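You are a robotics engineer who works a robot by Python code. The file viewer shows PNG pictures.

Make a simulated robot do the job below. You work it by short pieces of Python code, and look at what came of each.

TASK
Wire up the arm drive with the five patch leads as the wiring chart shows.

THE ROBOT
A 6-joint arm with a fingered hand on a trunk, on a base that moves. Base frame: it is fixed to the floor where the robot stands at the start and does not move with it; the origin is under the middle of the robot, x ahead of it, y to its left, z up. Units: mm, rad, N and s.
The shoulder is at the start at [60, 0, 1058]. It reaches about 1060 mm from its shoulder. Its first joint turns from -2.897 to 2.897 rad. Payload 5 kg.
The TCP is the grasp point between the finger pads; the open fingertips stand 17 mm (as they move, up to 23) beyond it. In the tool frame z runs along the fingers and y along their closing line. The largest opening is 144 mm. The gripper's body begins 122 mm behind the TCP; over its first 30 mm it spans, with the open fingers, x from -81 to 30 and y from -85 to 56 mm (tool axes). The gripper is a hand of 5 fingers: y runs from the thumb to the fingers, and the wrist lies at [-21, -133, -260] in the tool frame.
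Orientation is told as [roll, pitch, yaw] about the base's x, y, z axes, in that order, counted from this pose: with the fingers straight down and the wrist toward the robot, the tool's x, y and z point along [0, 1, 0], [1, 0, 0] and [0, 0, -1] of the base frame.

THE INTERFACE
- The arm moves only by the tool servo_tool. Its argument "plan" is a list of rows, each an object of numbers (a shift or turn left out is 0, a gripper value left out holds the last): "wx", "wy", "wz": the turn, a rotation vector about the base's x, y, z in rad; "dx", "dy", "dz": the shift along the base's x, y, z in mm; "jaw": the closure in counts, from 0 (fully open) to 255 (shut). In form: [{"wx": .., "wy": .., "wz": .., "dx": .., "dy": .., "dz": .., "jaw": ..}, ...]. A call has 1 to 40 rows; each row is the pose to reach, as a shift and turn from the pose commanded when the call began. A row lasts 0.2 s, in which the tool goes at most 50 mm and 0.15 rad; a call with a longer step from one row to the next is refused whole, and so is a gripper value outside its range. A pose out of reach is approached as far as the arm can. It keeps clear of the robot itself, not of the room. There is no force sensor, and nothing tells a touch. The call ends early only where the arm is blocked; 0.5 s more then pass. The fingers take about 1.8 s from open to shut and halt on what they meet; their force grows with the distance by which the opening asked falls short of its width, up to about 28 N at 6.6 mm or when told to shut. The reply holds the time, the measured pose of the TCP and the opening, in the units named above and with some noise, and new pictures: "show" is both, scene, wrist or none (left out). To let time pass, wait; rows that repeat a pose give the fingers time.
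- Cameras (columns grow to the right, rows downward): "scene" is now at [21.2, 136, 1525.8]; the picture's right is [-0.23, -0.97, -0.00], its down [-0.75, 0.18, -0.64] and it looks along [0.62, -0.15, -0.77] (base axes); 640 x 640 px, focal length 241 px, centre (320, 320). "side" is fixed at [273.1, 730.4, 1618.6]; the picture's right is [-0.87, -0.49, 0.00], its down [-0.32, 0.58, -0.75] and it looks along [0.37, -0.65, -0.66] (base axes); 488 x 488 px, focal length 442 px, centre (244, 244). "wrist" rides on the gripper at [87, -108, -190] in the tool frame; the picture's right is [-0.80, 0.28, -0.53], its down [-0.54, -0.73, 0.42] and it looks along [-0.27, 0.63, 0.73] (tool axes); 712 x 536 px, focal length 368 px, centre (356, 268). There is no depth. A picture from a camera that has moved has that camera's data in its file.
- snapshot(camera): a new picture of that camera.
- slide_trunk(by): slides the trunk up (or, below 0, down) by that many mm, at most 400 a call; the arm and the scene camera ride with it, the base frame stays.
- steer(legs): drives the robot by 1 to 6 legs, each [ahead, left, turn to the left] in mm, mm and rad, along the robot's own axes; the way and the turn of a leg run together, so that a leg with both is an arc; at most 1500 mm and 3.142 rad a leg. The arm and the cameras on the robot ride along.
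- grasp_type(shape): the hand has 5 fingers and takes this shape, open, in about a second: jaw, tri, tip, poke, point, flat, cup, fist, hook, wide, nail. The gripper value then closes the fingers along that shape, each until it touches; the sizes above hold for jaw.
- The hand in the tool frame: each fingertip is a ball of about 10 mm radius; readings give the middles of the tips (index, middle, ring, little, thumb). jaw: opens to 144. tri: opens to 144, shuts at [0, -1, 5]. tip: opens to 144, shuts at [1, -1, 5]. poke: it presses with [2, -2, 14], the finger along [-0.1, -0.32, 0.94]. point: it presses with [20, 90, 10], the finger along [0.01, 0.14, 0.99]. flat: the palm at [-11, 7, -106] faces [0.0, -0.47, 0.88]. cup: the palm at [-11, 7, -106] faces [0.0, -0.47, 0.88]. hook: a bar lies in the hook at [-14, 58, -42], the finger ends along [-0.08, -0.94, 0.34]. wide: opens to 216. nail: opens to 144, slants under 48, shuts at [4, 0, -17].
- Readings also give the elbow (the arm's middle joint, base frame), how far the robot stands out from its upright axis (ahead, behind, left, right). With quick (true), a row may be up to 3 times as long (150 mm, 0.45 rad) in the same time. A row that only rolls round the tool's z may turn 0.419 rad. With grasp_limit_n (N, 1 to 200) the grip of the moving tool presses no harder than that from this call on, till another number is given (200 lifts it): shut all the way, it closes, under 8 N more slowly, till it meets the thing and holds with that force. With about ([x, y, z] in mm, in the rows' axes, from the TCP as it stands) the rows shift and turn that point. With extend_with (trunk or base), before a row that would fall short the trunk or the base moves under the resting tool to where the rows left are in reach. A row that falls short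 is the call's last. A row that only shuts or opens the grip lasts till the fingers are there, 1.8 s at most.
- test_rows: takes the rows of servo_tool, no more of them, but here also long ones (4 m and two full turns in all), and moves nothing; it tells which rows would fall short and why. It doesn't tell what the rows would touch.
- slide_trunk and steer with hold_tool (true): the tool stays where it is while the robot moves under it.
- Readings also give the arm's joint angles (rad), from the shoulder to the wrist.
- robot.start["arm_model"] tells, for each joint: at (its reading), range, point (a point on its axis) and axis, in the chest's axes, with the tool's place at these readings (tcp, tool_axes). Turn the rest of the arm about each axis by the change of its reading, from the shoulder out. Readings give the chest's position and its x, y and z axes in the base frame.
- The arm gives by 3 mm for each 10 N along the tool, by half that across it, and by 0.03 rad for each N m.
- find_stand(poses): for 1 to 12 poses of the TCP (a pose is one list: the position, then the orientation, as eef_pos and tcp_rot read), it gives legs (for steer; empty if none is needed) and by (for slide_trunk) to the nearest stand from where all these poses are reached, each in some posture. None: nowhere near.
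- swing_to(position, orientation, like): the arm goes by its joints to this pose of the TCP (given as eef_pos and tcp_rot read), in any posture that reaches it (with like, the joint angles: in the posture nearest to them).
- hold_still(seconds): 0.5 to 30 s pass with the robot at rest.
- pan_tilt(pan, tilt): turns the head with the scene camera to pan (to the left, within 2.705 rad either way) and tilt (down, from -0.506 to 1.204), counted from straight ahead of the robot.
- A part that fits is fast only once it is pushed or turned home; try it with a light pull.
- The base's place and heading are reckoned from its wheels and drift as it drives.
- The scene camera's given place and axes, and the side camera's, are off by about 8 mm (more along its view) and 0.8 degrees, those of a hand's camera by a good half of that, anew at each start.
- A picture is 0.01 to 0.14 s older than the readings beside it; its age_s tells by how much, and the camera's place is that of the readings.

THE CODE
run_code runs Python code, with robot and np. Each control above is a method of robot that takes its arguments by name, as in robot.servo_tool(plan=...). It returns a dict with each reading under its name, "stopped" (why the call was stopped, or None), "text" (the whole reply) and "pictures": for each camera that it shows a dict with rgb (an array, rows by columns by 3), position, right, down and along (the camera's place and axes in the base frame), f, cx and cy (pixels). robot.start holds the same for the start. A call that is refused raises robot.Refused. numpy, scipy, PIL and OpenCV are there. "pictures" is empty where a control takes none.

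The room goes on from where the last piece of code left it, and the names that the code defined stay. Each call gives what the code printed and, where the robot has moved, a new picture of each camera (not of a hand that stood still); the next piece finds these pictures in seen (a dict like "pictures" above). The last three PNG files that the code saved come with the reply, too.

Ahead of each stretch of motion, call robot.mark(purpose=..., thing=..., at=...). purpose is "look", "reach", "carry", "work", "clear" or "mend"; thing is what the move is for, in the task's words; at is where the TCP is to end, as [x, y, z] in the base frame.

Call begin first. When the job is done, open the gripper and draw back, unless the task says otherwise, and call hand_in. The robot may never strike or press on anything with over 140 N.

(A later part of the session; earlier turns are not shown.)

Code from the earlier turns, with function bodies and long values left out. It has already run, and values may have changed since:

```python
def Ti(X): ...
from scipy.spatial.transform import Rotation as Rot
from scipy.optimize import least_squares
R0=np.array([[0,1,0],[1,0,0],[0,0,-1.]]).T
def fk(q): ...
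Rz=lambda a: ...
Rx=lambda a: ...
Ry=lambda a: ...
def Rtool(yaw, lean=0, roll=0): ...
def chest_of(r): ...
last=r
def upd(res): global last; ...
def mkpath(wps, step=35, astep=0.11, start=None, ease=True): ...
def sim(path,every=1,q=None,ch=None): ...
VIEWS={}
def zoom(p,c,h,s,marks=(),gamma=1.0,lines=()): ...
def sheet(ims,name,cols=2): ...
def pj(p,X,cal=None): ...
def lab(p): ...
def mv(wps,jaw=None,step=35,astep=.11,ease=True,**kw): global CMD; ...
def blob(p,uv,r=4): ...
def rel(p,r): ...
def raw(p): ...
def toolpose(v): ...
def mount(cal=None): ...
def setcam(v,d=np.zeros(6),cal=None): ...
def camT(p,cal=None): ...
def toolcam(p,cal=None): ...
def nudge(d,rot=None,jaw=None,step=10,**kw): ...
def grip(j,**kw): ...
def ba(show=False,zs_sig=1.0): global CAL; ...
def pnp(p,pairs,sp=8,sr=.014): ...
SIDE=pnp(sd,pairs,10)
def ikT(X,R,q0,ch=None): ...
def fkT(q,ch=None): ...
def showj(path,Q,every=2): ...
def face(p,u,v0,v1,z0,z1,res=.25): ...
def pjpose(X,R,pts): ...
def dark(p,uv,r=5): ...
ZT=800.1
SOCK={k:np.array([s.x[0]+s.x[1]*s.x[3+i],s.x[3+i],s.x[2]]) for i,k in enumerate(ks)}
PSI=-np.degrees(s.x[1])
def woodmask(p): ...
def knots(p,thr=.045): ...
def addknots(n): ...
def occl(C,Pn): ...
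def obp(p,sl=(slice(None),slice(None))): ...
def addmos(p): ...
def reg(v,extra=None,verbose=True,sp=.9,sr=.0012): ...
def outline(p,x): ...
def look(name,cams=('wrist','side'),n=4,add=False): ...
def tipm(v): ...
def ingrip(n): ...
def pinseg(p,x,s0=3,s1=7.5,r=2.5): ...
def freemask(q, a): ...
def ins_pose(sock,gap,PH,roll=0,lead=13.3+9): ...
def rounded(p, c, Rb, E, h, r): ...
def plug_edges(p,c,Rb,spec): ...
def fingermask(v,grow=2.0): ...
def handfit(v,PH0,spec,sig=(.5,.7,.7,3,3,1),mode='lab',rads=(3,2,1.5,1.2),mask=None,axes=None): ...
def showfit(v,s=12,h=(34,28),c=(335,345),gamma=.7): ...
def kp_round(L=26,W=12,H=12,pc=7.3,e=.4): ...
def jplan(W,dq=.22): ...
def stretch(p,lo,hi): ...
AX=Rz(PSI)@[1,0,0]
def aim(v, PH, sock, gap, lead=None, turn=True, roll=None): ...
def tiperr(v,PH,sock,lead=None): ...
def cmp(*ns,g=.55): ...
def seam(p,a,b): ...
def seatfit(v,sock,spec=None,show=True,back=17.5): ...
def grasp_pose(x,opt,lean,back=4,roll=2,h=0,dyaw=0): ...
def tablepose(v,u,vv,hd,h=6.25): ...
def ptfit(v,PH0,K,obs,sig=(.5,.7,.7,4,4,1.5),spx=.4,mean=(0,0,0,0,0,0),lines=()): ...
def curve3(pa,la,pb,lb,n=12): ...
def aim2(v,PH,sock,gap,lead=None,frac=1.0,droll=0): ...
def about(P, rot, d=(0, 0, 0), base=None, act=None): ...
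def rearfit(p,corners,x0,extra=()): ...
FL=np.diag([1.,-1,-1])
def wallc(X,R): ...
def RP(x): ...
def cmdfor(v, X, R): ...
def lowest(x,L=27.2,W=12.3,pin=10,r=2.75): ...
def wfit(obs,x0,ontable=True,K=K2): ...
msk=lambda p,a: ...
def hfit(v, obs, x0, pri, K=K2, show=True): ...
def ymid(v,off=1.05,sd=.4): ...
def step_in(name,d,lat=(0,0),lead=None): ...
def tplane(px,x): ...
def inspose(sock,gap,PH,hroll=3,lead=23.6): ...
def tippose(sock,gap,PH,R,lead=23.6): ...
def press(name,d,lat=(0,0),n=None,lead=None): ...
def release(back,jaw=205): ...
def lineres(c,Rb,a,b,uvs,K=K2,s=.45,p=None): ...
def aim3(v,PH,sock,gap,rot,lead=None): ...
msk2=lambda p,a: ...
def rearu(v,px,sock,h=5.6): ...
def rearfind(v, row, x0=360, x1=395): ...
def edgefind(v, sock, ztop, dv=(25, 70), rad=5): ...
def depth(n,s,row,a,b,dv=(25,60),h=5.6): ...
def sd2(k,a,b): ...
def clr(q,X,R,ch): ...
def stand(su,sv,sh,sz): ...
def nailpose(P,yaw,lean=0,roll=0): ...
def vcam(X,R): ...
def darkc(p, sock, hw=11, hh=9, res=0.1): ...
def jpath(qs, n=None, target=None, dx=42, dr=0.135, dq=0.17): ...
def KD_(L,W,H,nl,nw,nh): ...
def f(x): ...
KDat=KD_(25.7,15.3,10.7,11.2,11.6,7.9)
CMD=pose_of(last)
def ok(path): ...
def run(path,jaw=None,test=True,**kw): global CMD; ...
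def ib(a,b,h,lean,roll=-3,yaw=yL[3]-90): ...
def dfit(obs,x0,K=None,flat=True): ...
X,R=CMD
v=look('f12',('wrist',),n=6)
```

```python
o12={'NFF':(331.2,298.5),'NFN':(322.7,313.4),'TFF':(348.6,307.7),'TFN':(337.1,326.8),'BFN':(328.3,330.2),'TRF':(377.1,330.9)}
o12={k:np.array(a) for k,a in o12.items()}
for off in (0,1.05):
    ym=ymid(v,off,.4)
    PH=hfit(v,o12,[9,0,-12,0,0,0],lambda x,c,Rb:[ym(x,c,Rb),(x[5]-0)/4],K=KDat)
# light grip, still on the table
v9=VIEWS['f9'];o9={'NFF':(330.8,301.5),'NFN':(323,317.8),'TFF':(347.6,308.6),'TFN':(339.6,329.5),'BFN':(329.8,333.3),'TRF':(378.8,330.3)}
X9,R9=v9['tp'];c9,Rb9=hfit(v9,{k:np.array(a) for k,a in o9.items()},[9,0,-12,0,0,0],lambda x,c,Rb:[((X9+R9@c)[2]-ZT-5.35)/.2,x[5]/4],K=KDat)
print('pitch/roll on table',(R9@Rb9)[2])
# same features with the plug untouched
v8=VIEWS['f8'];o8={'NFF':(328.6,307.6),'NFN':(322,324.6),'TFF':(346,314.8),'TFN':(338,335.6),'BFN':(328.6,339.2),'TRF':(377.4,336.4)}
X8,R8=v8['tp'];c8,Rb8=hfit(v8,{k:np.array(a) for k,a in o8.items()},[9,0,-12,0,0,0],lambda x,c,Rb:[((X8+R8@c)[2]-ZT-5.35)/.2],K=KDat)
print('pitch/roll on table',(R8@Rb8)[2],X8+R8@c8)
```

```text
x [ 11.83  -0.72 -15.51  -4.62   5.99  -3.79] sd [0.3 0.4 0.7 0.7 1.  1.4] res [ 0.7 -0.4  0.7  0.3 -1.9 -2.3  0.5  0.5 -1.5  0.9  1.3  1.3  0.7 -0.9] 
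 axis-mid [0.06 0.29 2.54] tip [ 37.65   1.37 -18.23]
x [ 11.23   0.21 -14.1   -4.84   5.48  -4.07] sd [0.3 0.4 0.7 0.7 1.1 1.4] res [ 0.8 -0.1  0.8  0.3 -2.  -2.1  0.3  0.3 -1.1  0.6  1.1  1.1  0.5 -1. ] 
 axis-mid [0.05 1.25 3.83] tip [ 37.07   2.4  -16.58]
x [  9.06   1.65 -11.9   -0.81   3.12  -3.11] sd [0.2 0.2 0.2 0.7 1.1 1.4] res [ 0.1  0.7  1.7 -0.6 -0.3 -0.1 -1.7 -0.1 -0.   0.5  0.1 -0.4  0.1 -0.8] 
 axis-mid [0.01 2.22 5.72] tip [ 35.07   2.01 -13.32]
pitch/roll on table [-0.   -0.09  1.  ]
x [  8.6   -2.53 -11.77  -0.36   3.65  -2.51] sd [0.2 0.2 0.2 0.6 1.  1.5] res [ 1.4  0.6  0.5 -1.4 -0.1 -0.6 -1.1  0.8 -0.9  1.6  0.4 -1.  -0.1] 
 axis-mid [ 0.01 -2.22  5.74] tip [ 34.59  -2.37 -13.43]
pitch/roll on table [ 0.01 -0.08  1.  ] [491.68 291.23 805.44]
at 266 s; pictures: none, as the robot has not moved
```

```python
def hpose(x): return np.array(x[:3],float),FL@Rz(x[3])@Ry(-x[4])@Rx(x[5])
PH=hpose([11.4,0,-14.4,-4.8,5.0,0.5]);LEAD=25.9
def dpose(sock,gap,PH,lead=None):
    R=Rz(PSI)@PH[1].T;return sock-AX*gap-R@(PH[0]+PH[1][:,0]*(LEAD if lead is None else lead)),R
Xi,Ri=dpose(SOCK['inA'],10,PH);print(Xi,Rot.from_matrix(Ri@R0.T).as_euler('xyz',degrees=True))
def qv(*a): return np.array([a[0],a[1],0,*a[2:]],float)
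q0=np.array(last['joint angles'])
qs=[q0,qv(-1.09,.33,2.42,-.62,-.33,.55),qv(-1.05,.31,2.35,-1.0,-.12,.95),qv(-1.05,.33,2.29,-1.06,.12,1.15)]
for q in qs: X,R=fkT(q);print(X.round(),Rot.from_matrix(R@R0.T).as_euler('xyz',degrees=True).round())
W=[((715,255,900),Rtool(5,-4,0)),((765,195,905),Rtool(-42,-4,0)),((790,110,905),Rtool(-76,-6,0)),((778,25,895),Rtool(-84,-6,0)),(Xi+[0,0,36],Ri),(Xi,Ri)]
q=qv(-1.05,.4,2.1,-1.3,.7,1.7)
for X,R in W: q,e=ikT(X,R,q);qs.append(q)
path,Q=jpath(qs,dq=.14);showj(path,Q,1);ok(path)
```

```text
[761.43  -5.46 828.64] [ -5.02  -0.08 -84.67]
[506. 291. 826.] [-3. -2. 81.]
[514. 294. 875.] [ 1.  1. 79.]
[554. 285. 885.] [ 1.  6. 69.]
[591. 273. 885.] [-1. 10. 50.]
0 [505. 291. 833.] [-3. -2. 82.] [-1.13  0.45  2.45 -0.19 -0.52  0.18] {}
1 [505. 296. 849.] [-1. -2. 82.] [-1.12  0.41  2.44 -0.31 -0.48  0.27] {}
2 [507. 298. 865.] [-0. -2. 81.] [-1.11  0.36  2.43 -0.44 -0.41  0.39] {}
3 [512. 294. 874.] [ 1.  0. 80.] [-1.09  0.33  2.42 -0.58 -0.35  0.51] {}
4 [518. 288. 876.] [ 2.  2. 78.] [-1.08  0.32  2.41 -0.72 -0.29  0.64] {}
5 [531. 284. 879.] [ 1.  4. 76.] [-1.06  0.31  2.39 -0.86 -0.23  0.77] {}
6 [547. 283. 884.] [ 1.  5. 71.] [-1.05  0.31  2.36 -0.97 -0.15  0.9 ] {}
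7 [562. 281. 886.] [ 1.  7. 64.] [-1.05  0.31  2.34 -1.02 -0.06  1.01] {}
8 [579. 276. 885.] [ 0.  9. 56.] [-1.05  0.32  2.31 -1.04  0.04  1.09] {}
9 [594. 271. 884.] [-1. 10. 49.] [-1.05  0.33  2.28 -1.07  0.14  1.17] {}
10 [610. 268. 885.] [-2. 10. 41.] [-1.05  0.34  2.26 -1.12  0.23  1.28] {}
11 [627. 265. 886.] [-3. 10. 34.] [-1.05  0.36  2.24 -1.18  0.32  1.41] {}
12 [647. 263. 887.] [-3.  8. 26.] [-1.05  0.38  2.21 -1.25  0.4   1.54] {}
13 [668. 262. 890.] [-3.  6. 19.] [-1.04  0.4   2.18 -1.32  0.49  1.67] {}
14 [692. 259. 895.] [-3.  3. 12.] [-1.04  0.42  2.15 -1.38  0.58  1.77] {}
15 [715. 254. 900.] [-4.  0.  5.] [-1.04  0.44  2.12 -1.4   0.68  1.82] {}
16 [732. 246. 904.] [-4. -2. -2.] [-1.03  0.47  2.07 -1.38  0.78  1.83] {}
17 [745. 237. 906.] [ -4.  -2. -10.] [-1.02  0.49  2.02 -1.33  0.87  1.83] {}
18 [754. 227. 907.] [ -4.  -2. -18.] [-1.    0.51  1.98 -1.27  0.95  1.84] {}
19 [759. 218. 907.] [ -4.  -1. -25.] [-0.99  0.54  1.94 -1.21  1.03  1.84] {}
20 [762. 208. 906.] [ -4.  -1. -33.] [-0.97  0.56  1.89 -1.15  1.11  1.84] {}
21 [764. 197. 905.] [ -4.  -0. -41.] [-0.95  0.58  1.85 -1.1   1.18  1.85] {}
22 [768. 183. 905.] [ -4.   0. -48.] [-0.92  0.6   1.82 -1.07  1.25  1.86] {}
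23 [772. 166. 905.] [ -5.   0. -56.] [-0.89  0.62  1.79 -1.03  1.33  1.87] {'chart1': (164, 121, 235)}
24 [776. 148. 905.] [ -6.  -0. -63.] [-0.85  0.64  1.75 -1.    1.4   1.88] {'chart1': (157, 119, 231)}
25 [782. 127. 905.] [ -6.  -0. -71.] [-0.8   0.65  1.73 -0.98  1.46  1.9 ] {'chart1': (150, 117, 229)}
26 [793. 100. 905.] [ -6.   0. -78.] [-0.73  0.65  1.73 -0.95  1.48  1.93] {'chart1': (141, 115, 227)}
27 [791.  59. 905.] [ -6.   0. -82.] [-0.67  0.6   1.81 -0.94  1.44  1.97] {'chart1': (123, 100, 211)}
28 [777.  23. 894.] [ -6.  -0. -84.] [-0.63  0.58  1.9  -0.93  1.38  2.02] {'chart1': (99, 87, 197), 'rib1': (204, 108, 247)}
29 [760.  -6. 866.] [ -5.  -0. -85.] [-0.6   0.58  2.   -0.94  1.26  2.13] {'chart1': (65, 69, 186), 'rib1': (162, 82, 214)}
30 [763.  -4. 842.] [ -4.   0. -85.] [-0.6   0.63  2.   -0.94  1.2   2.19] {'chart1': (54, 71, 196), 'rib1': (149, 77, 209)}
31 [761.  -5. 829.] [ -5.  -0. -85.] [-0.6   0.67  1.98 -0.94  1.18  2.2 ] {'chart1': (50, 76, 203), 'rib1': (144, 74, 206)}
test: every row is in reach
at 266 s; pictures: scene, wrist, side
```

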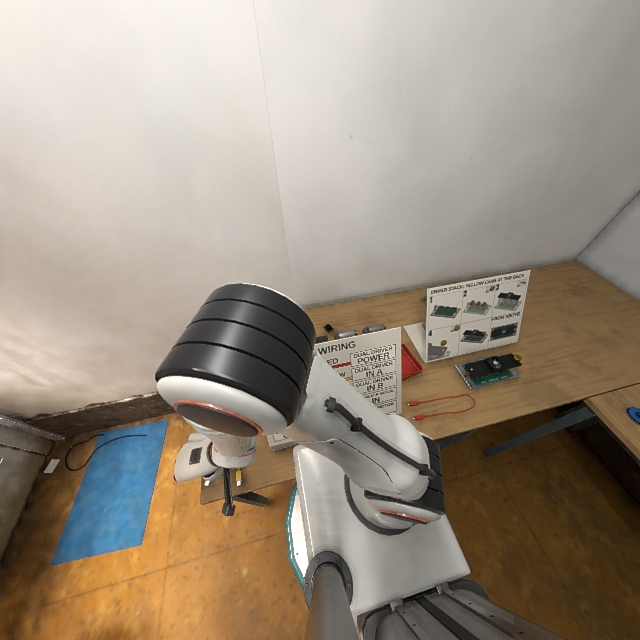

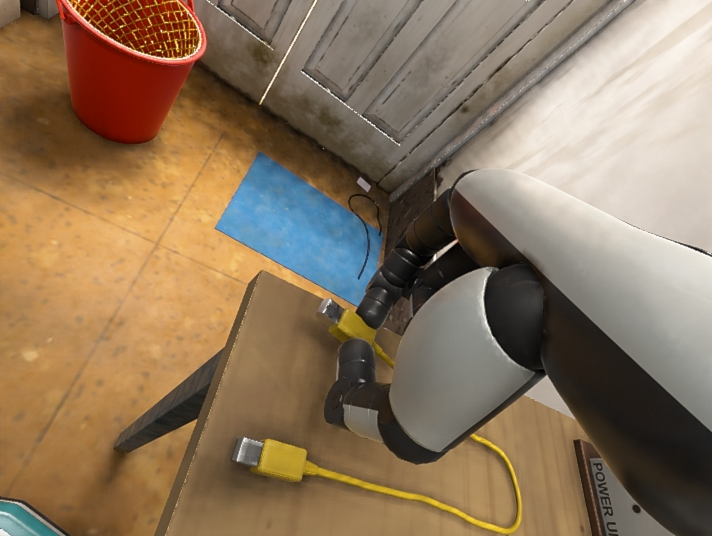

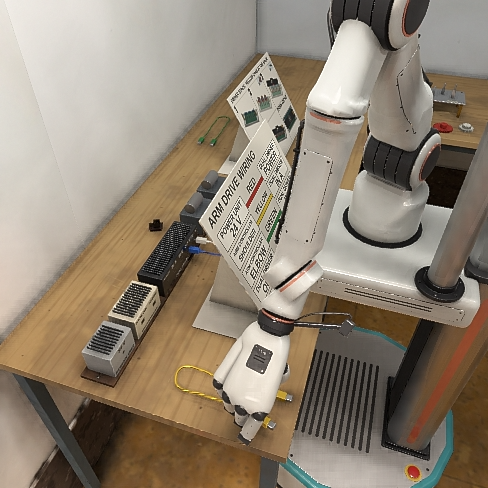

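```python
vv=VIEWS['f11'];sd=vv['side'];c,Rb=chest_of(last);P=fk(np.array(last['joint angles']))[0]@Rb.T+c
print(P.round(),np.linalg.norm(P-SIDE[0],axis=1).round())
zoom(sd,(305,215),130,4,marks=list(pj(sd,P[3:7]))+[pj(sd,[683,109,1118]),pj(sd,[683,-307,1118])]).save('a.png')
qi=qv(-.6,.67,1.98,-.94,1.18,2.2)
for st in [(300,-149,.4),(340,-149,0),(340,-80,0),(335,-70,15),(320,-50,20),(345,-250,0)]:
    ch_=stand(*st,1178);o=[]
    for gap in (10,5,0,-8):
        X,R=dpose(SOCK['inA'],gap,PH);q,e=ikT(X,R,qi,ch_);o.append(clr(q,X,R,ch_)['chart1'][1:3])
    print(st,o)
```

```text
[[ 359. -146. 1007.]
 [ 359. -145. 1179.]
 [ 379. -101. 1273.]
 [ 439.   35. 1475.]
 [ 467.   96. 1355.]
 [ 492.  150. 1083.]
 [ 501.  193. 1028.]
 [ 506.  291.  826.]] [1017.  924.  842.  648.  631.  748.  761.  881.]
(300, -149, 0.4) [(50, 76), (54, 81), (58, 85), (64, 93)]
(340, -149, 0) [(53, 76), (57, 81), (61, 85), (68, 93)]
(340, -80, 0) [(55, 76), (59, 81), (63, 85), (70, 93)]
(335, -70, 15) [(55, 76), (59, 81), (63, 85), (70, 93)]
(320, -50, 20) [(54, 76), (59, 81), (63, 85), (69, 93)]
(345, -250, 0) [(51, 76), (55, 81), (59, 85), (66, 93)]
at 266 s; pictures: a.png
```

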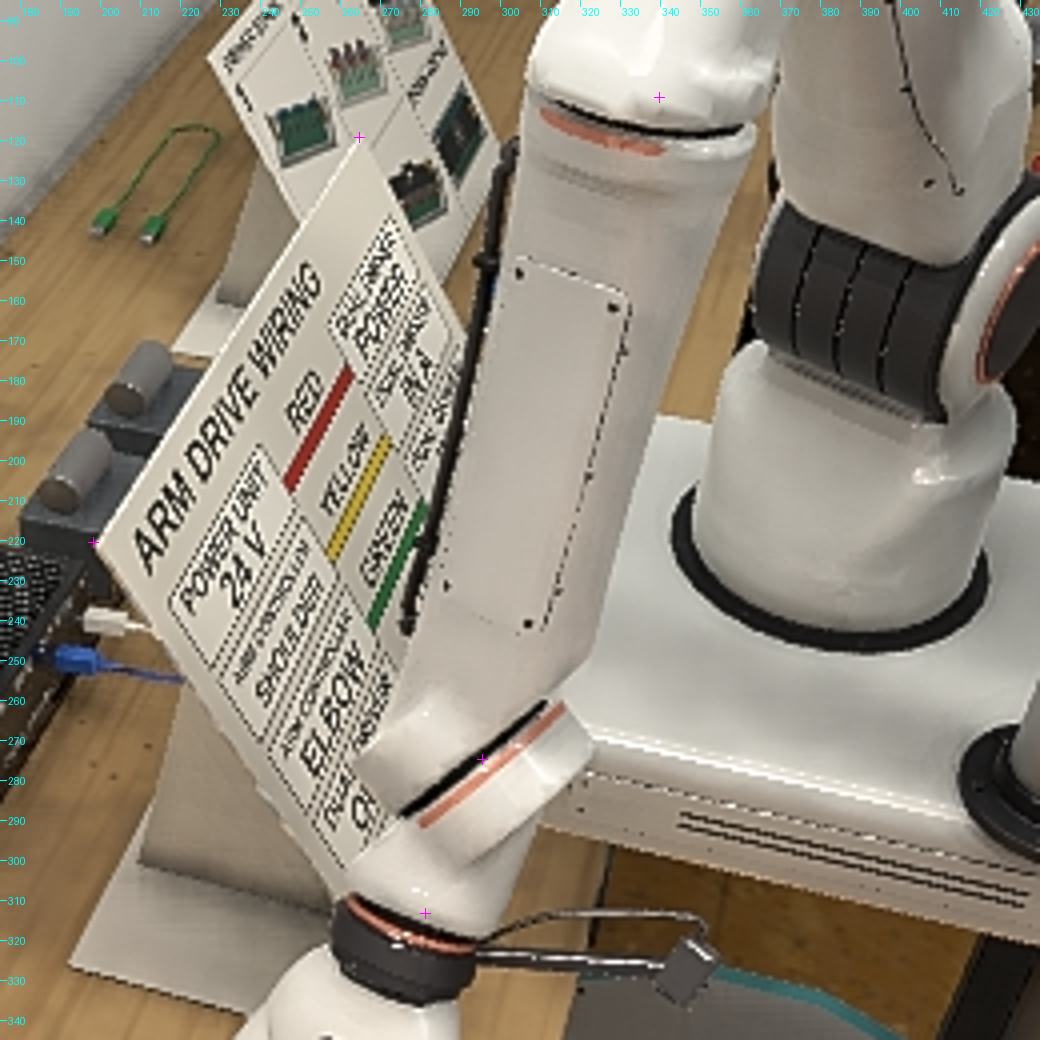

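```python
def dpose(sock,gap,PH,lead=None,pitch=0,yaw=0):
    R=Rz(PSI+yaw)@Ry(-pitch)@PH[1].T;return sock-AX*gap-R@(PH[0]+PH[1][:,0]*(LEAD if lead is None else lead)),R
Xi,Ri=dpose(SOCK['inA'],9,PH,pitch=-2.5,yaw=-1)
qs=qs[:4];q=qv(-1.05,.4,2.1,-1.3,.7,1.7)
W=[((715,255,900),Rtool(5,-4,0)),((765,195,905),Rtool(-42,-4,0)),((786,110,905),Rtool(-76,-6,0)),((776,30,898),Rtool(-84,-7,0)),(Xi+[0,0,42],Ri)]
for X,R in W: q,e=ikT(X,R,q);qs.append(q)
path,Q=jpath(qs,dq=.14);showj(path,Q,3)
run(path,255)
v=look('f13',('wrist','side'),n=6);v['cmd']=CMD
zoom(v['wrist'],(348,325),40,11,gamma=.7,marks=list(tipm(v))+[pj(toolcam(v['wrist']),PH[0]+PH[1]@KDat[k]) for k in o12]).save('a.png')
```

```text
0 [505. 291. 833.] [-3. -2. 82.] [-1.13  0.45  2.45 -0.19 -0.52  0.18] {}
3 [512. 294. 873.] [ 1. -0. 80.] [-1.09  0.33  2.42 -0.58 -0.35  0.51] {}
6 [546. 283. 883.] [ 1.  5. 72.] [-1.05  0.31  2.36 -0.97 -0.16  0.9 ] {}
9 [593. 271. 884.] [-1. 10. 49.] [-1.05  0.33  2.29 -1.07  0.13  1.16] {}
12 [645. 263. 887.] [-3.  8. 27.] [-1.05  0.37  2.21 -1.25  0.39  1.53] {}
15 [712. 255. 899.] [-4.  0.  6.] [-1.04  0.44  2.12 -1.4   0.67  1.81] {}
18 [753. 229. 907.] [ -4.  -2. -17.] [-1.    0.51  1.98 -1.28  0.94  1.84] {}
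21 [764. 199. 905.] [ -4.  -0. -40.] [-0.95  0.58  1.86 -1.11  1.17  1.85] {}
24 [773. 151. 905.] [ -6.  -0. -62.] [-0.86  0.63  1.77 -1.01  1.39  1.89] {'chart1': (158, 117, 230)}
27 [788.  67. 907.] [ -6.   0. -81.] [-0.68  0.61  1.8  -0.94  1.45  1.96] {'chart1': (126, 100, 212)}
30 [762.  -5. 872.] [ -8.   0. -86.] [-0.59  0.58  1.96 -0.92  1.31  2.06] {'chart1': (78, 81, 195), 'rib1': (174, 90, 223)}
test: every row is in reach
t 272.5 stop None X [761.3  -3.7 869.7] rpy [ -7.2   0.2 -85.5] w 10.7 tips [5.1, 14.3, -16.5] [4.7, -16.5, -18.8] q [-0.593, 0.585, 0.0, 1.969, -0.92, 1.307, 2.07] chestz 1177.3
   err [-0.6  1.  -2.6] [ 0.07 -0.35  0.18]
reg d [-0.39  0.31 -0.42] [-0.14  0.02  0.1 ] sd [0.06 0.09 0.1 ] ncc 0.9 n 24237 TCP [761.4   -4.3  869.61]
at 272 s; pictures: scene, wrist, side, a.png
```

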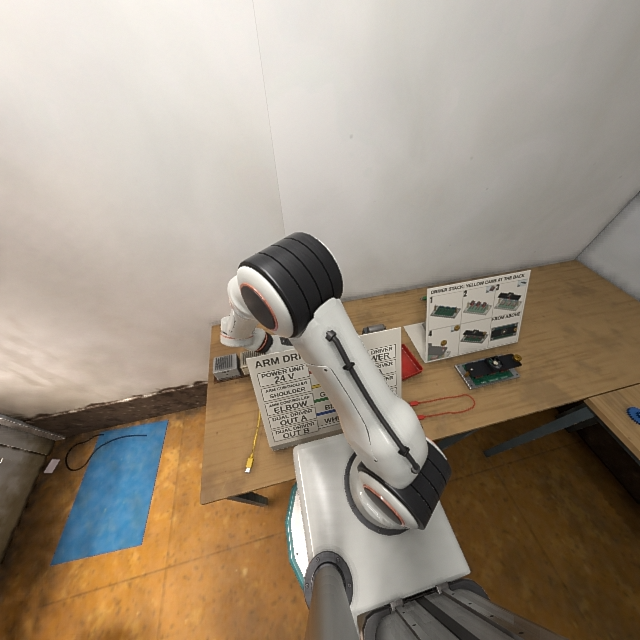

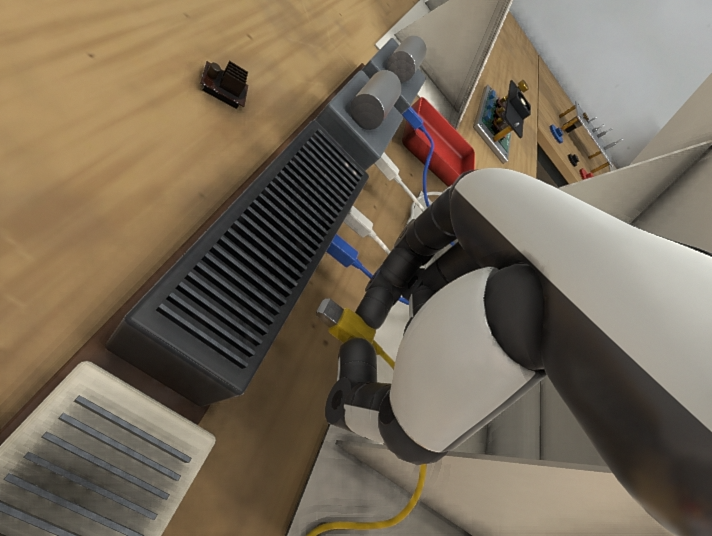

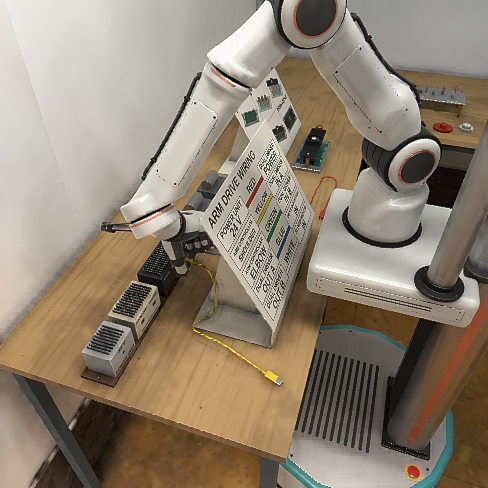

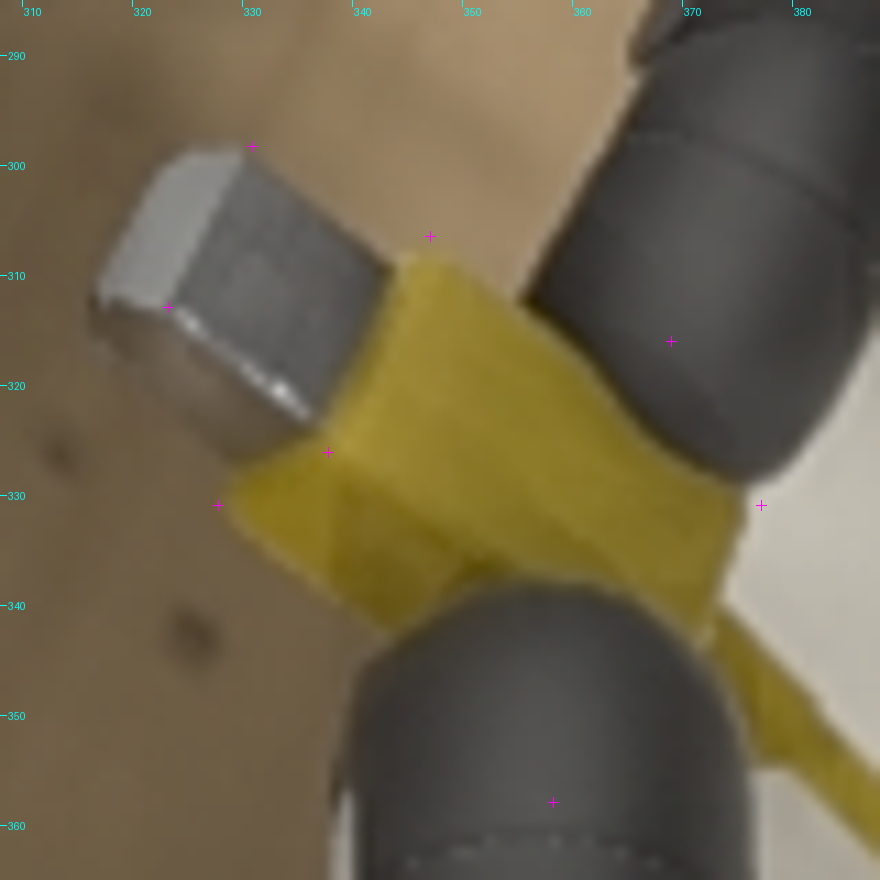

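```python
pt=toolcam(v['wrist']);c,Rb=PH
s_=least_squares(lambda x:np.r_[pj(pt,c+Rb@[x[0],5.8-x[1],3.95-x[1]])-[316.8,311.5],pj(pt,c+Rb@[x[0],-5.8+x[1],3.95-x[1]])-[322.8,300.2]],[26,1.5]);print(s_.x,s_.fun)
LEAD=26.3;S_=SOCK['inA']
robot.mark(purpose='carry',thing='yellow lead',at=list(Ti(dpose(S_,0,PH)[0])))
X1,R1=cmdfor(v,*dpose(S_,7,PH,pitch=-2.5,yaw=-1));X2,R2=cmdfor(v,*dpose(S_,4.5,PH,pitch=-2,yaw=-.5))
path=mkpath([(X1+[0,0,12],R1),(X2,R2)],12,start=CMD);sim(path,2)
run(path,255)
v=look('f14',('wrist','side'),n=6);v['cmd']=CMD
print('tip',tiperr(v,PH,S_),'axis',v['tp'][1]@PH[1][:,0],'up',v['tp'][1]@PH[1][:,2])
sheet([zoom(v['wrist'],(340,325),40,11,gamma=.6,marks=[pj(toolcam(v['wrist']),PH[0]+PH[1]@KDat[k]) for k in o12]),zoom(v['side'],(185,240),44,10,gamma=.6)],'a.png')
```

```text
[26.93  2.44] [ 2.25 -3.36  0.79 -0.48]
0 [762.  -5. 864.] [-0.59  0.6   1.96 -0.91  1.3   2.07] 0 {'chart1': (76, 82, 198), 'rib1': (170, 89, 222)}
2 [765.  -5. 840.] [-0.58  0.65  1.95 -0.91  1.25  2.11] 0 {'chart1': (68, 89, 211), 'rib1': (159, 86, 219)}
3 [767.  -6. 833.] [-0.58  0.67  1.94 -0.91  1.23  2.12] 0 {'chart1': (65, 90, 215), 'rib1': (155, 85, 218)}
test: every row is in reach
t 273.5 stop None X [766.4  -5.8 832.2] rpy [ -7.4   0.  -85.4] w 10.6 tips [5.1, 14.3, -16.5] [4.7, -16.5, -18.8] q [-0.588, 0.675, 0.0, 1.939, -0.918, 1.243, 2.124] chestz 1177.3
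   err [-0.2 -0.3 -0.5] [-0.32  0.09  0.05]
reg d [-0.01  0.74  0.65] [-0.08  0.02 -0.02] sd [0.06 0.11 0.16] ncc 0.88 n 18546 TCP [766.25  -4.16 832.87]
tip [-4.25  0.74  2.6 ] axis [ 1.   -0.   -0.04] up [0.04 0.   1.  ]
at 274 s; pictures: scene, wrist, side, a.png
```

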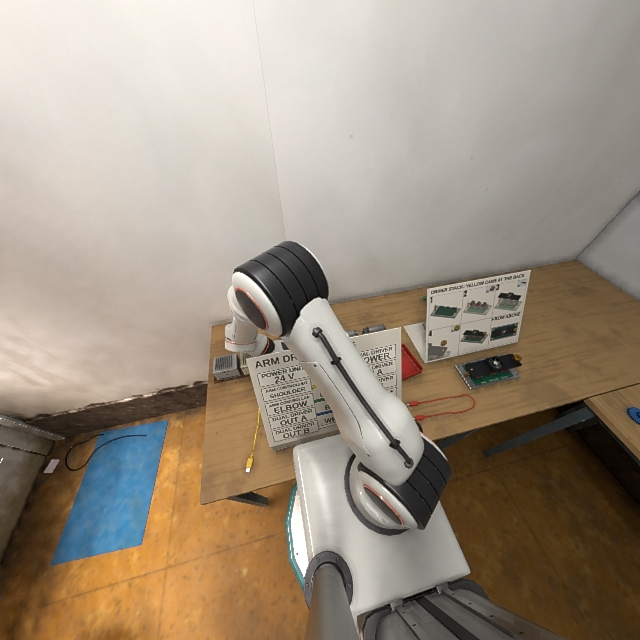

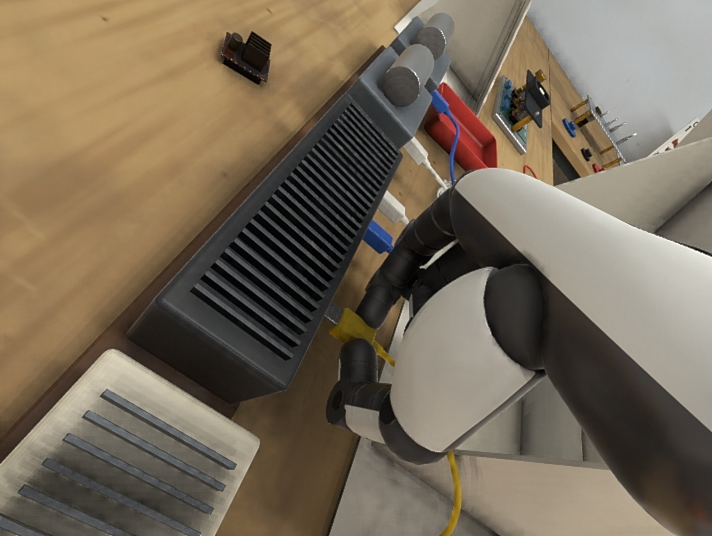

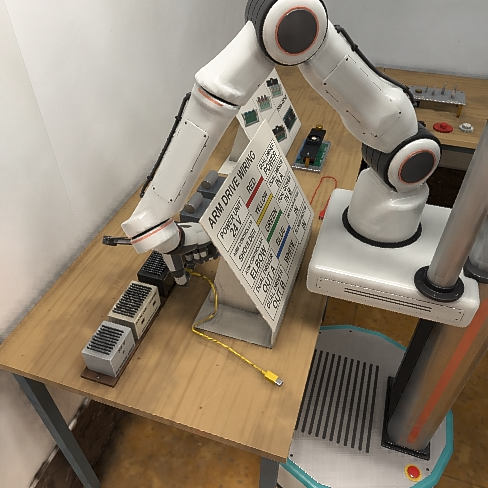

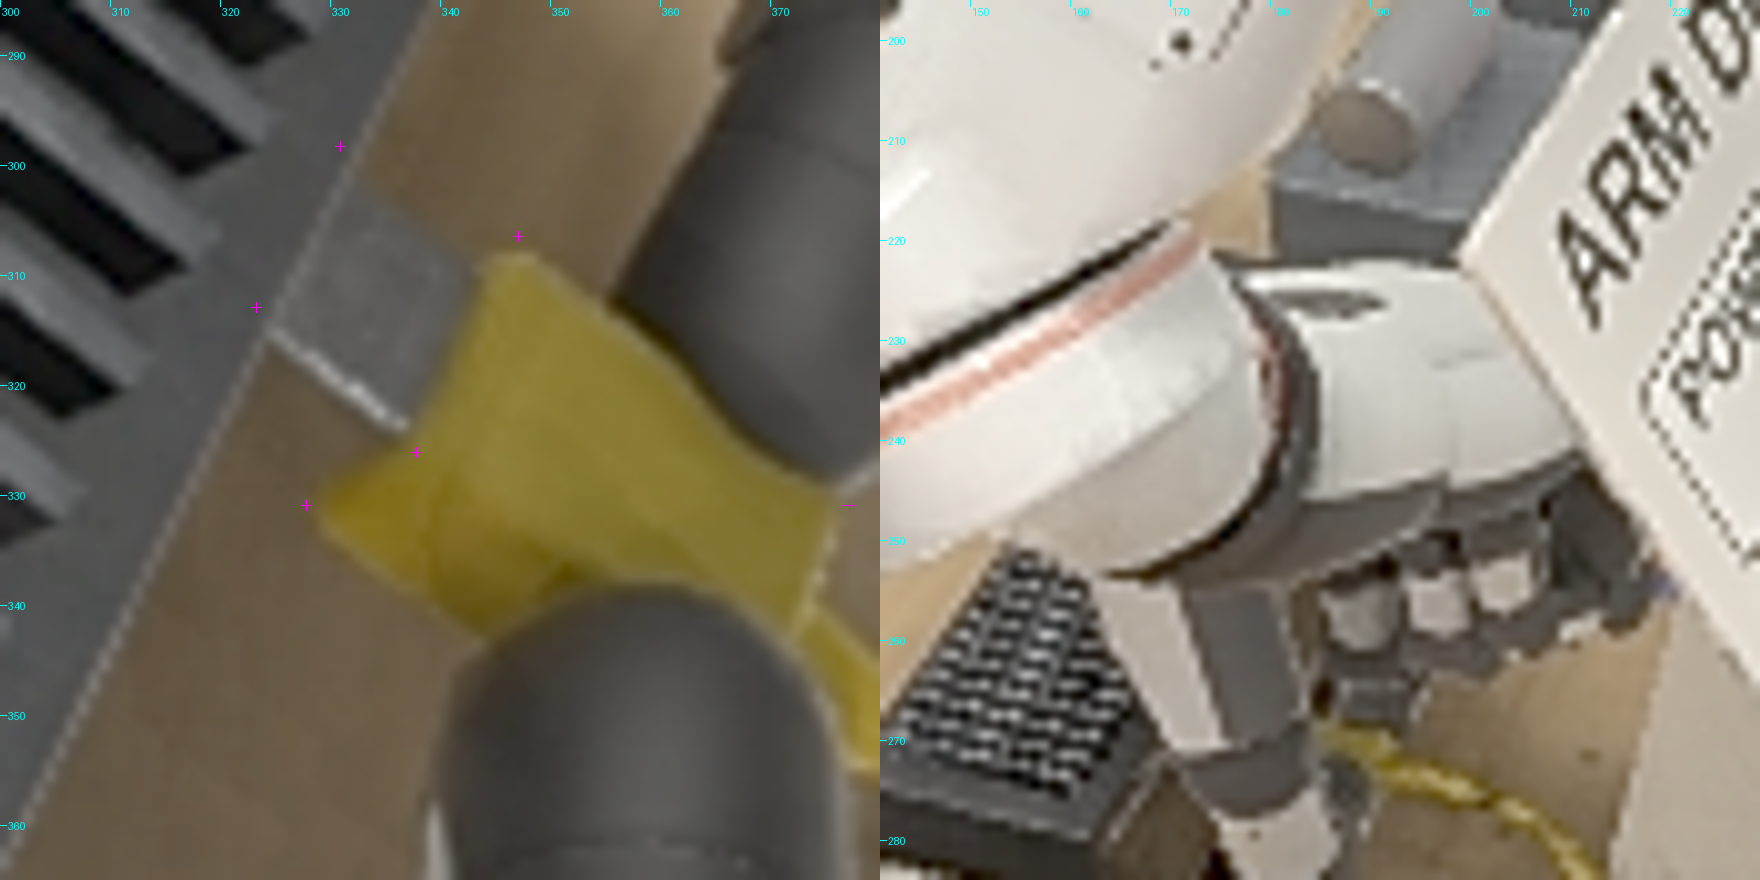

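```python
X2,R2=cmdfor(v,*dpose(S_,1.0,PH,pitch=-1,yaw=0))
run((CMD,[(X2-AX*1.5,R2),(X2,R2)]),255)
v=look('f15',('wrist',),n=8);v['cmd']=CMD
print('tip',tiperr(v,PH,S_),'axis',v['tp'][1]@PH[1][:,0],'up',v['tp'][1]@PH[1][:,2],'give',v['tp'][0]-CMD[0], 'reading',v['tp0'][0]-CMD[0])
zoom(v['wrist'],(340,325),40,11,gamma=.6,marks=[pj(toolcam(v['wrist']),PH[0]+PH[1]@KDat[k]) for k in o12]).save('a.png')
```

```text
t 274.2 stop None X [769.2  -5.4 827.9] rpy [ -5.8   0.3 -84.5] w 10.6 tips [5.1, 14.3, -16.5] [4.7, -16.5, -18.8] q [-0.588, 0.672, 0.0, 1.957, -0.934, 1.201, 2.162] chestz 1177.3
   err [-0.9  1.4 -1.3] [-0.11 -0.05  0.16]
reg d [-0.82  0.5  -0.01] [-0.04  0.01 -0.  ] sd [0.05 0.09 0.16] ncc 0.9 n 19186 TCP [768.94  -5.47 828.54]
tip [-1.89 -0.07 -0.72] axis [ 1.    0.01 -0.02] up [ 0.02 -0.    1.  ] give [-1.19  1.28 -0.66] reading [-0.37  0.77 -0.65]
at 274 s; pictures: scene, wrist, side, a.png
```

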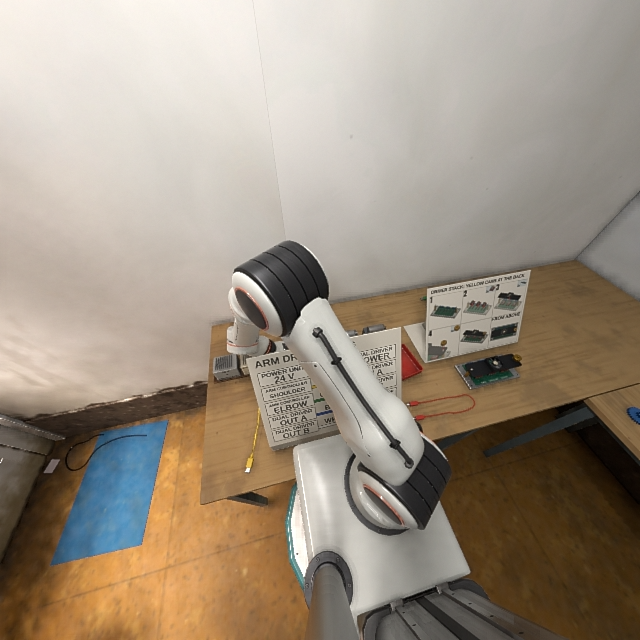

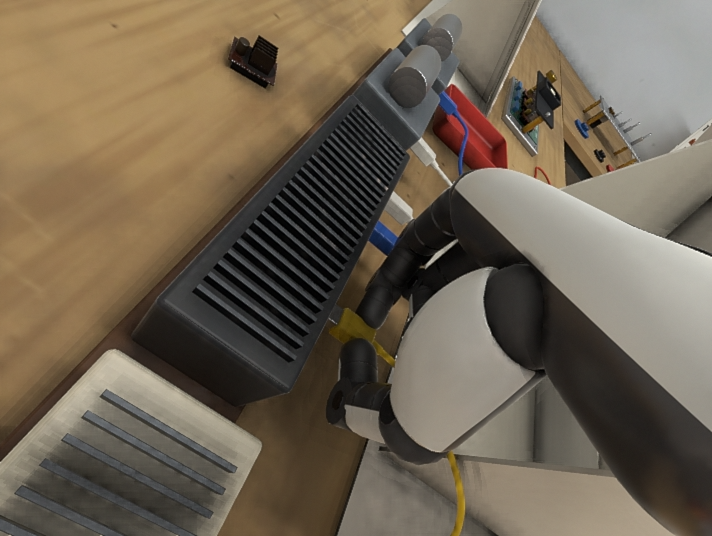

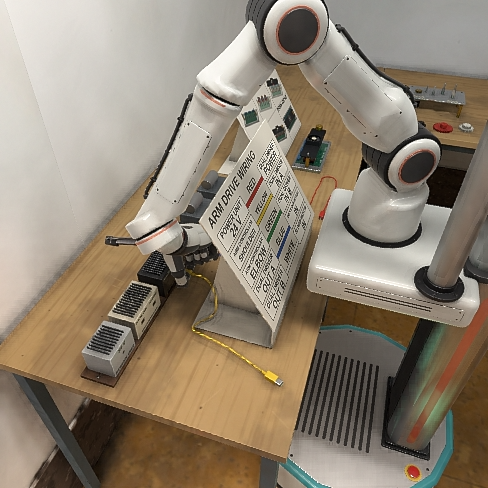

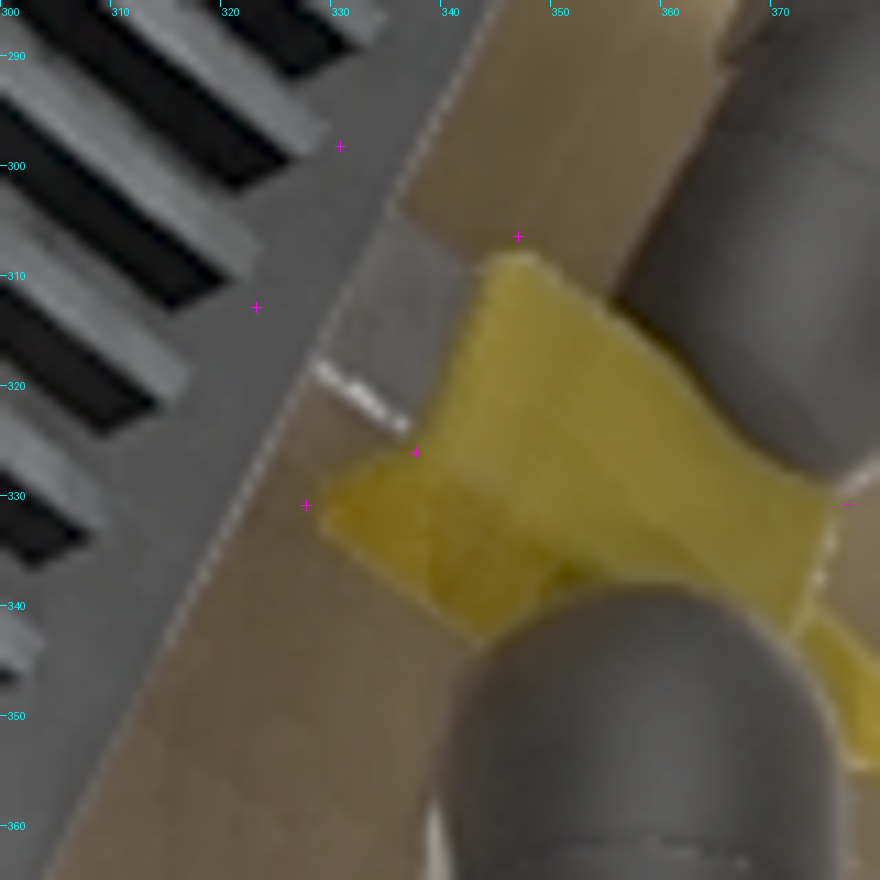

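```python
robot.mark(purpose='work',thing='yellow lead',at=list(Ti(dpose(S_,-12,PH)[0])))
def chk(v,h=40): return zoom(v['wrist'],(345,325),h,440/h,gamma=.6,marks=[pj(toolcam(v['wrist']),PH[0]+PH[1]@KDat[k]) for k in o12])
X,R=about(S_,(0,-.7,0),(0,0,.7));run((CMD,[(X+AX*.8,R)]),255)
v=press('f16',4.5);print(last['fingertips'][0],last['fingertips'][4]);chk(v).save('a.png')
```

```text
t 274.8 stop None X [770.6  -6.1 830.2] rpy [ -5.2   0.1 -84.6] w 10.6 tips [5.1, 14.3, -16.5] [4.7, -16.5, -18.8] q [-0.592, 0.672, 0.0, 1.958, -0.944, 1.201, 2.18] chestz 1177.3
   err [-0.5  0.6  0.8] [-0.28 -0.05  0.1 ]
test: every row is in reach
t 275.6 stop None X [775.1  -6.3 829.6] rpy [ -5.2   0.1 -84.6] w 10.7 tips [4.3, 14.1, -16.9] [3.9, -16.9, -19.2] q [-0.586, 0.679, 0.0, 1.946, -0.946, 1.206, 2.173] chestz 1177.3
   err [-0.4  0.4  0.2] [-0.28 -0.05  0.1 ]
reg d [-0.56  0.72 -0.56] [-0.08 -0.01  0.03] sd [0.05 0.09 0.16] ncc 0.9 n 21043 TCP [774.96  -5.61 828.74]
>> f16 tip [ 3.98 -0.19 -0.04] give [-0.62  1.09 -0.67] [-0.45  0.    0.06]
[4.3, 14.1, -16.9] [3.9, -16.9, -19.2]
at 276 s; pictures: scene, wrist, side, a.png
```

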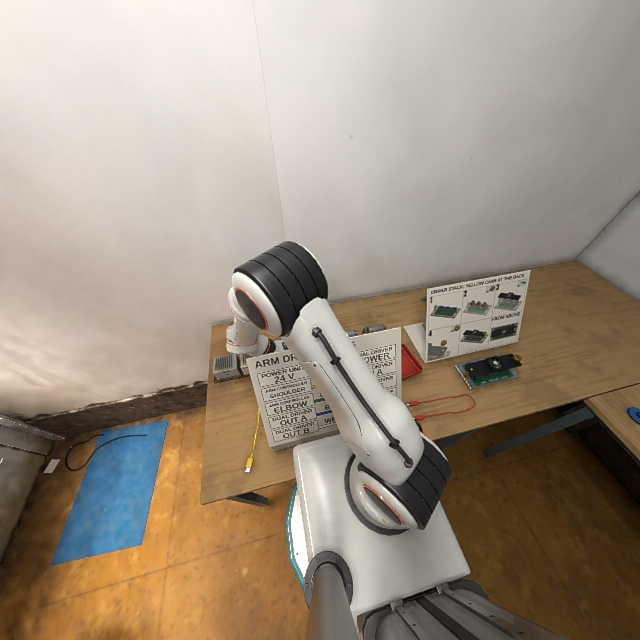

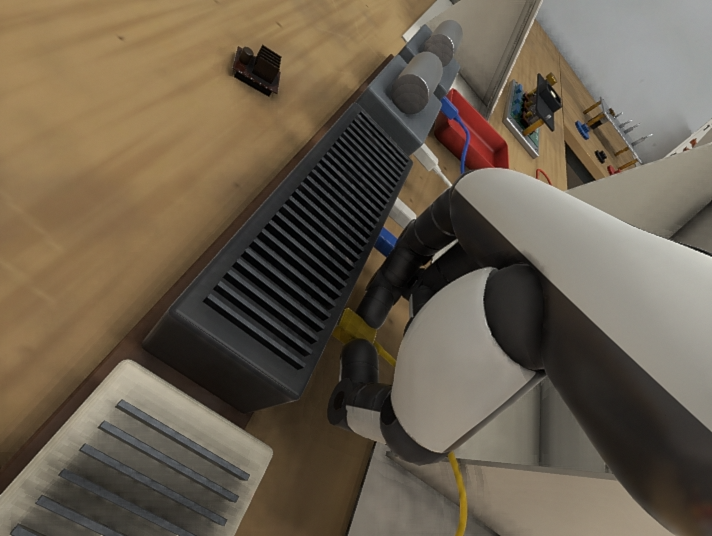

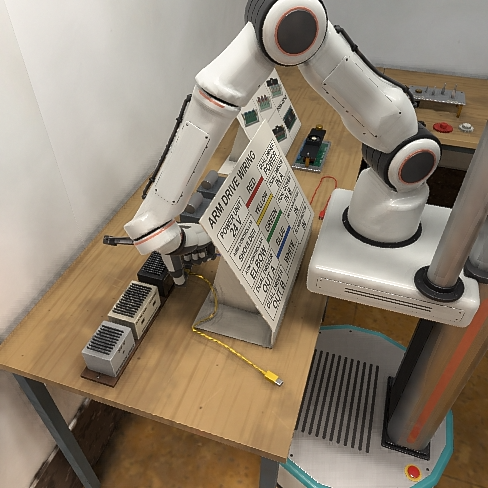

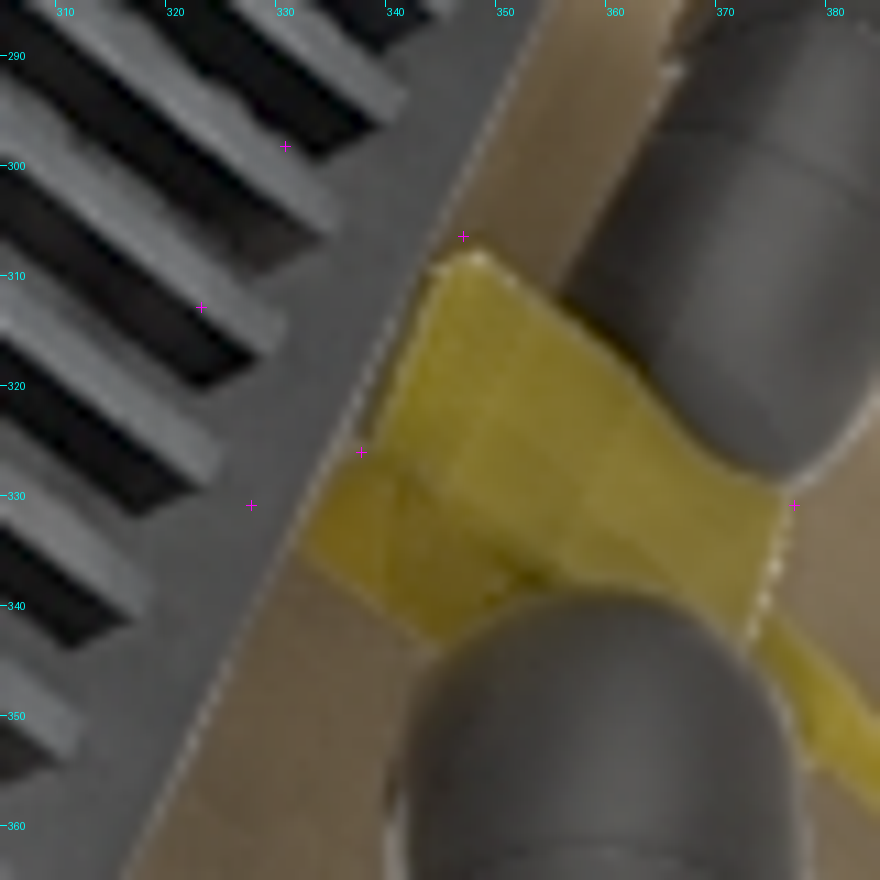

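```python
v=press('f17',4);print(last['fingertips'][0],last['fingertips'][4]);chk(v).save('a.png')
```

```text
test: every row is in reach
t 276.7 stop None X [778.6  -6.7 829.3] rpy [ -5.2   0.  -84.7] w 10.7 tips [4.3, 14.1, -16.9] [3.2, -16.8, -18.8] q [-0.583, 0.684, 0.0, 1.937, -0.948, 1.208, 2.168] chestz 1177.3
   err [-1.  -0.  -0.1] [-0.34  0.   -0.01]
reg d [-1.36  0.57 -0.17] [-0.06 -0.01 -0.02] sd [0.05 0.09 0.17] ncc 0.9 n 21487 TCP [777.62  -6.16 828.83]
>> f17 tip [ 6.63 -0.8   0.07] give [-1.96  0.5  -0.58] [-0.47 -0.03 -0.02]
[4.3, 14.1, -16.9] [3.2, -16.8, -18.8]
at 277 s; pictures: scene, wrist, side, a.png
```

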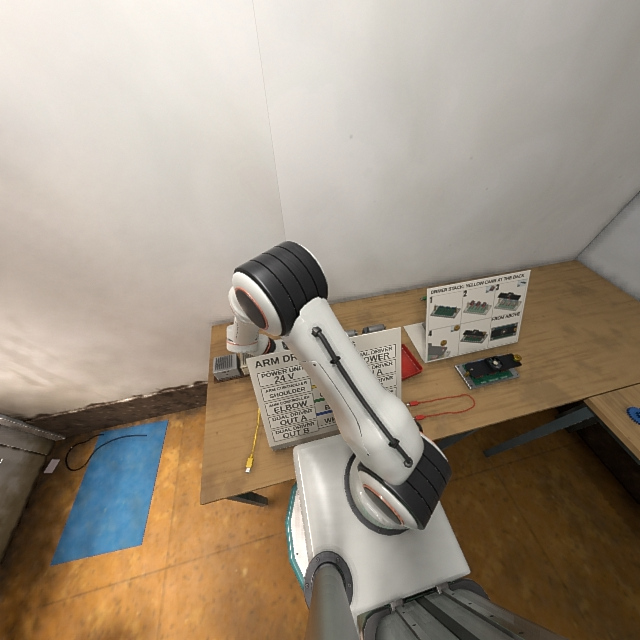

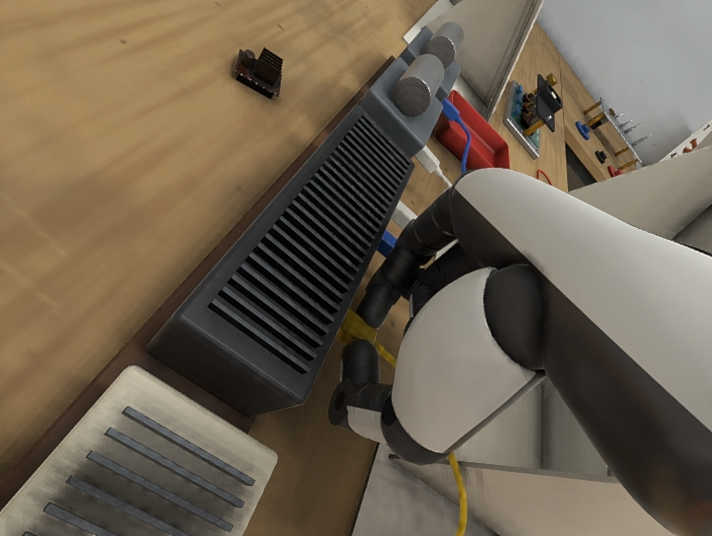

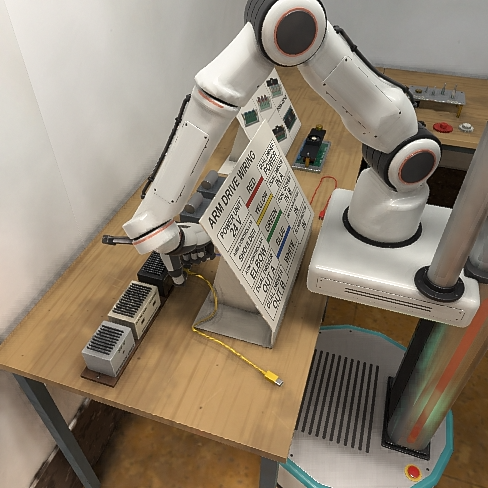

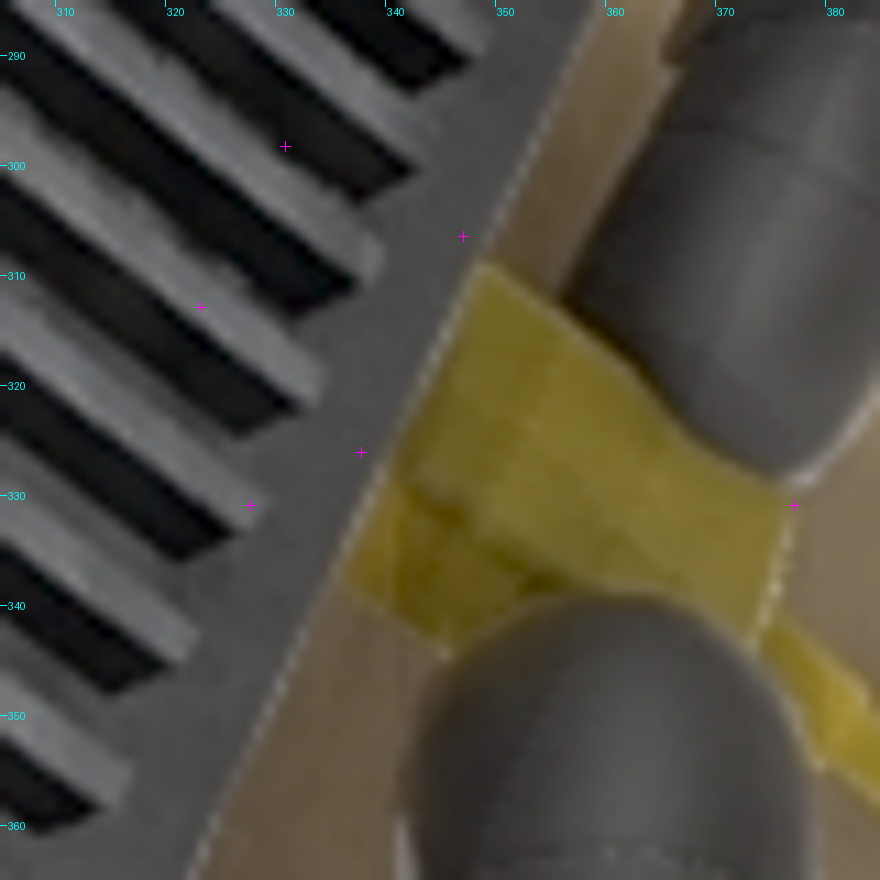

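```python
v=press('f18',3,(.3,0));print(last['fingertips'][0],last['fingertips'][4]);chk(v).save('a.png')
for n in ('f15','f16','f17','f18'): depth(n,'inA',336,368,385,dv=(25,55),h=5.35)
```

```text
t 277.5 stop None X [780.5  -6.2 829.7] rpy [ -5.2   0.  -84.7] w 10.7 tips [4.3, 14.1, -16.9] [3.2, -16.8, -18.8] q [-0.581, 0.688, 0.0, 1.93, -0.949, 1.211, 2.162] chestz 1177.3
   err [-2.1  0.1  0.3] [-0.34  0.   -0.07]
reg d [-0.74  0.69 -0.11] [-0.07 -0.03  0.01] sd [0.05 0.08 0.17] ncc 0.9 n 21804 TCP [780.16  -5.81 829.01]
>> f18 tip [ 9.18 -0.45  0.23] give [-2.42  0.52 -0.4 ] [-0.48 -0.   -0.03]
[4.3, 14.1, -16.9] [3.2, -16.8, -18.8]
f15 rear 39.95 edge (-0.45, 0.12) => 40.4
f16 rear 34.94 edge (-0.48, 0.12) => 35.42
f17 rear 32.45 edge (-0.44, 0.1) => 32.89
f18 rear 30.24 edge (-0.4, 0.09) => 30.64
at 277 s; pictures: scene, wrist, side, a.png
```

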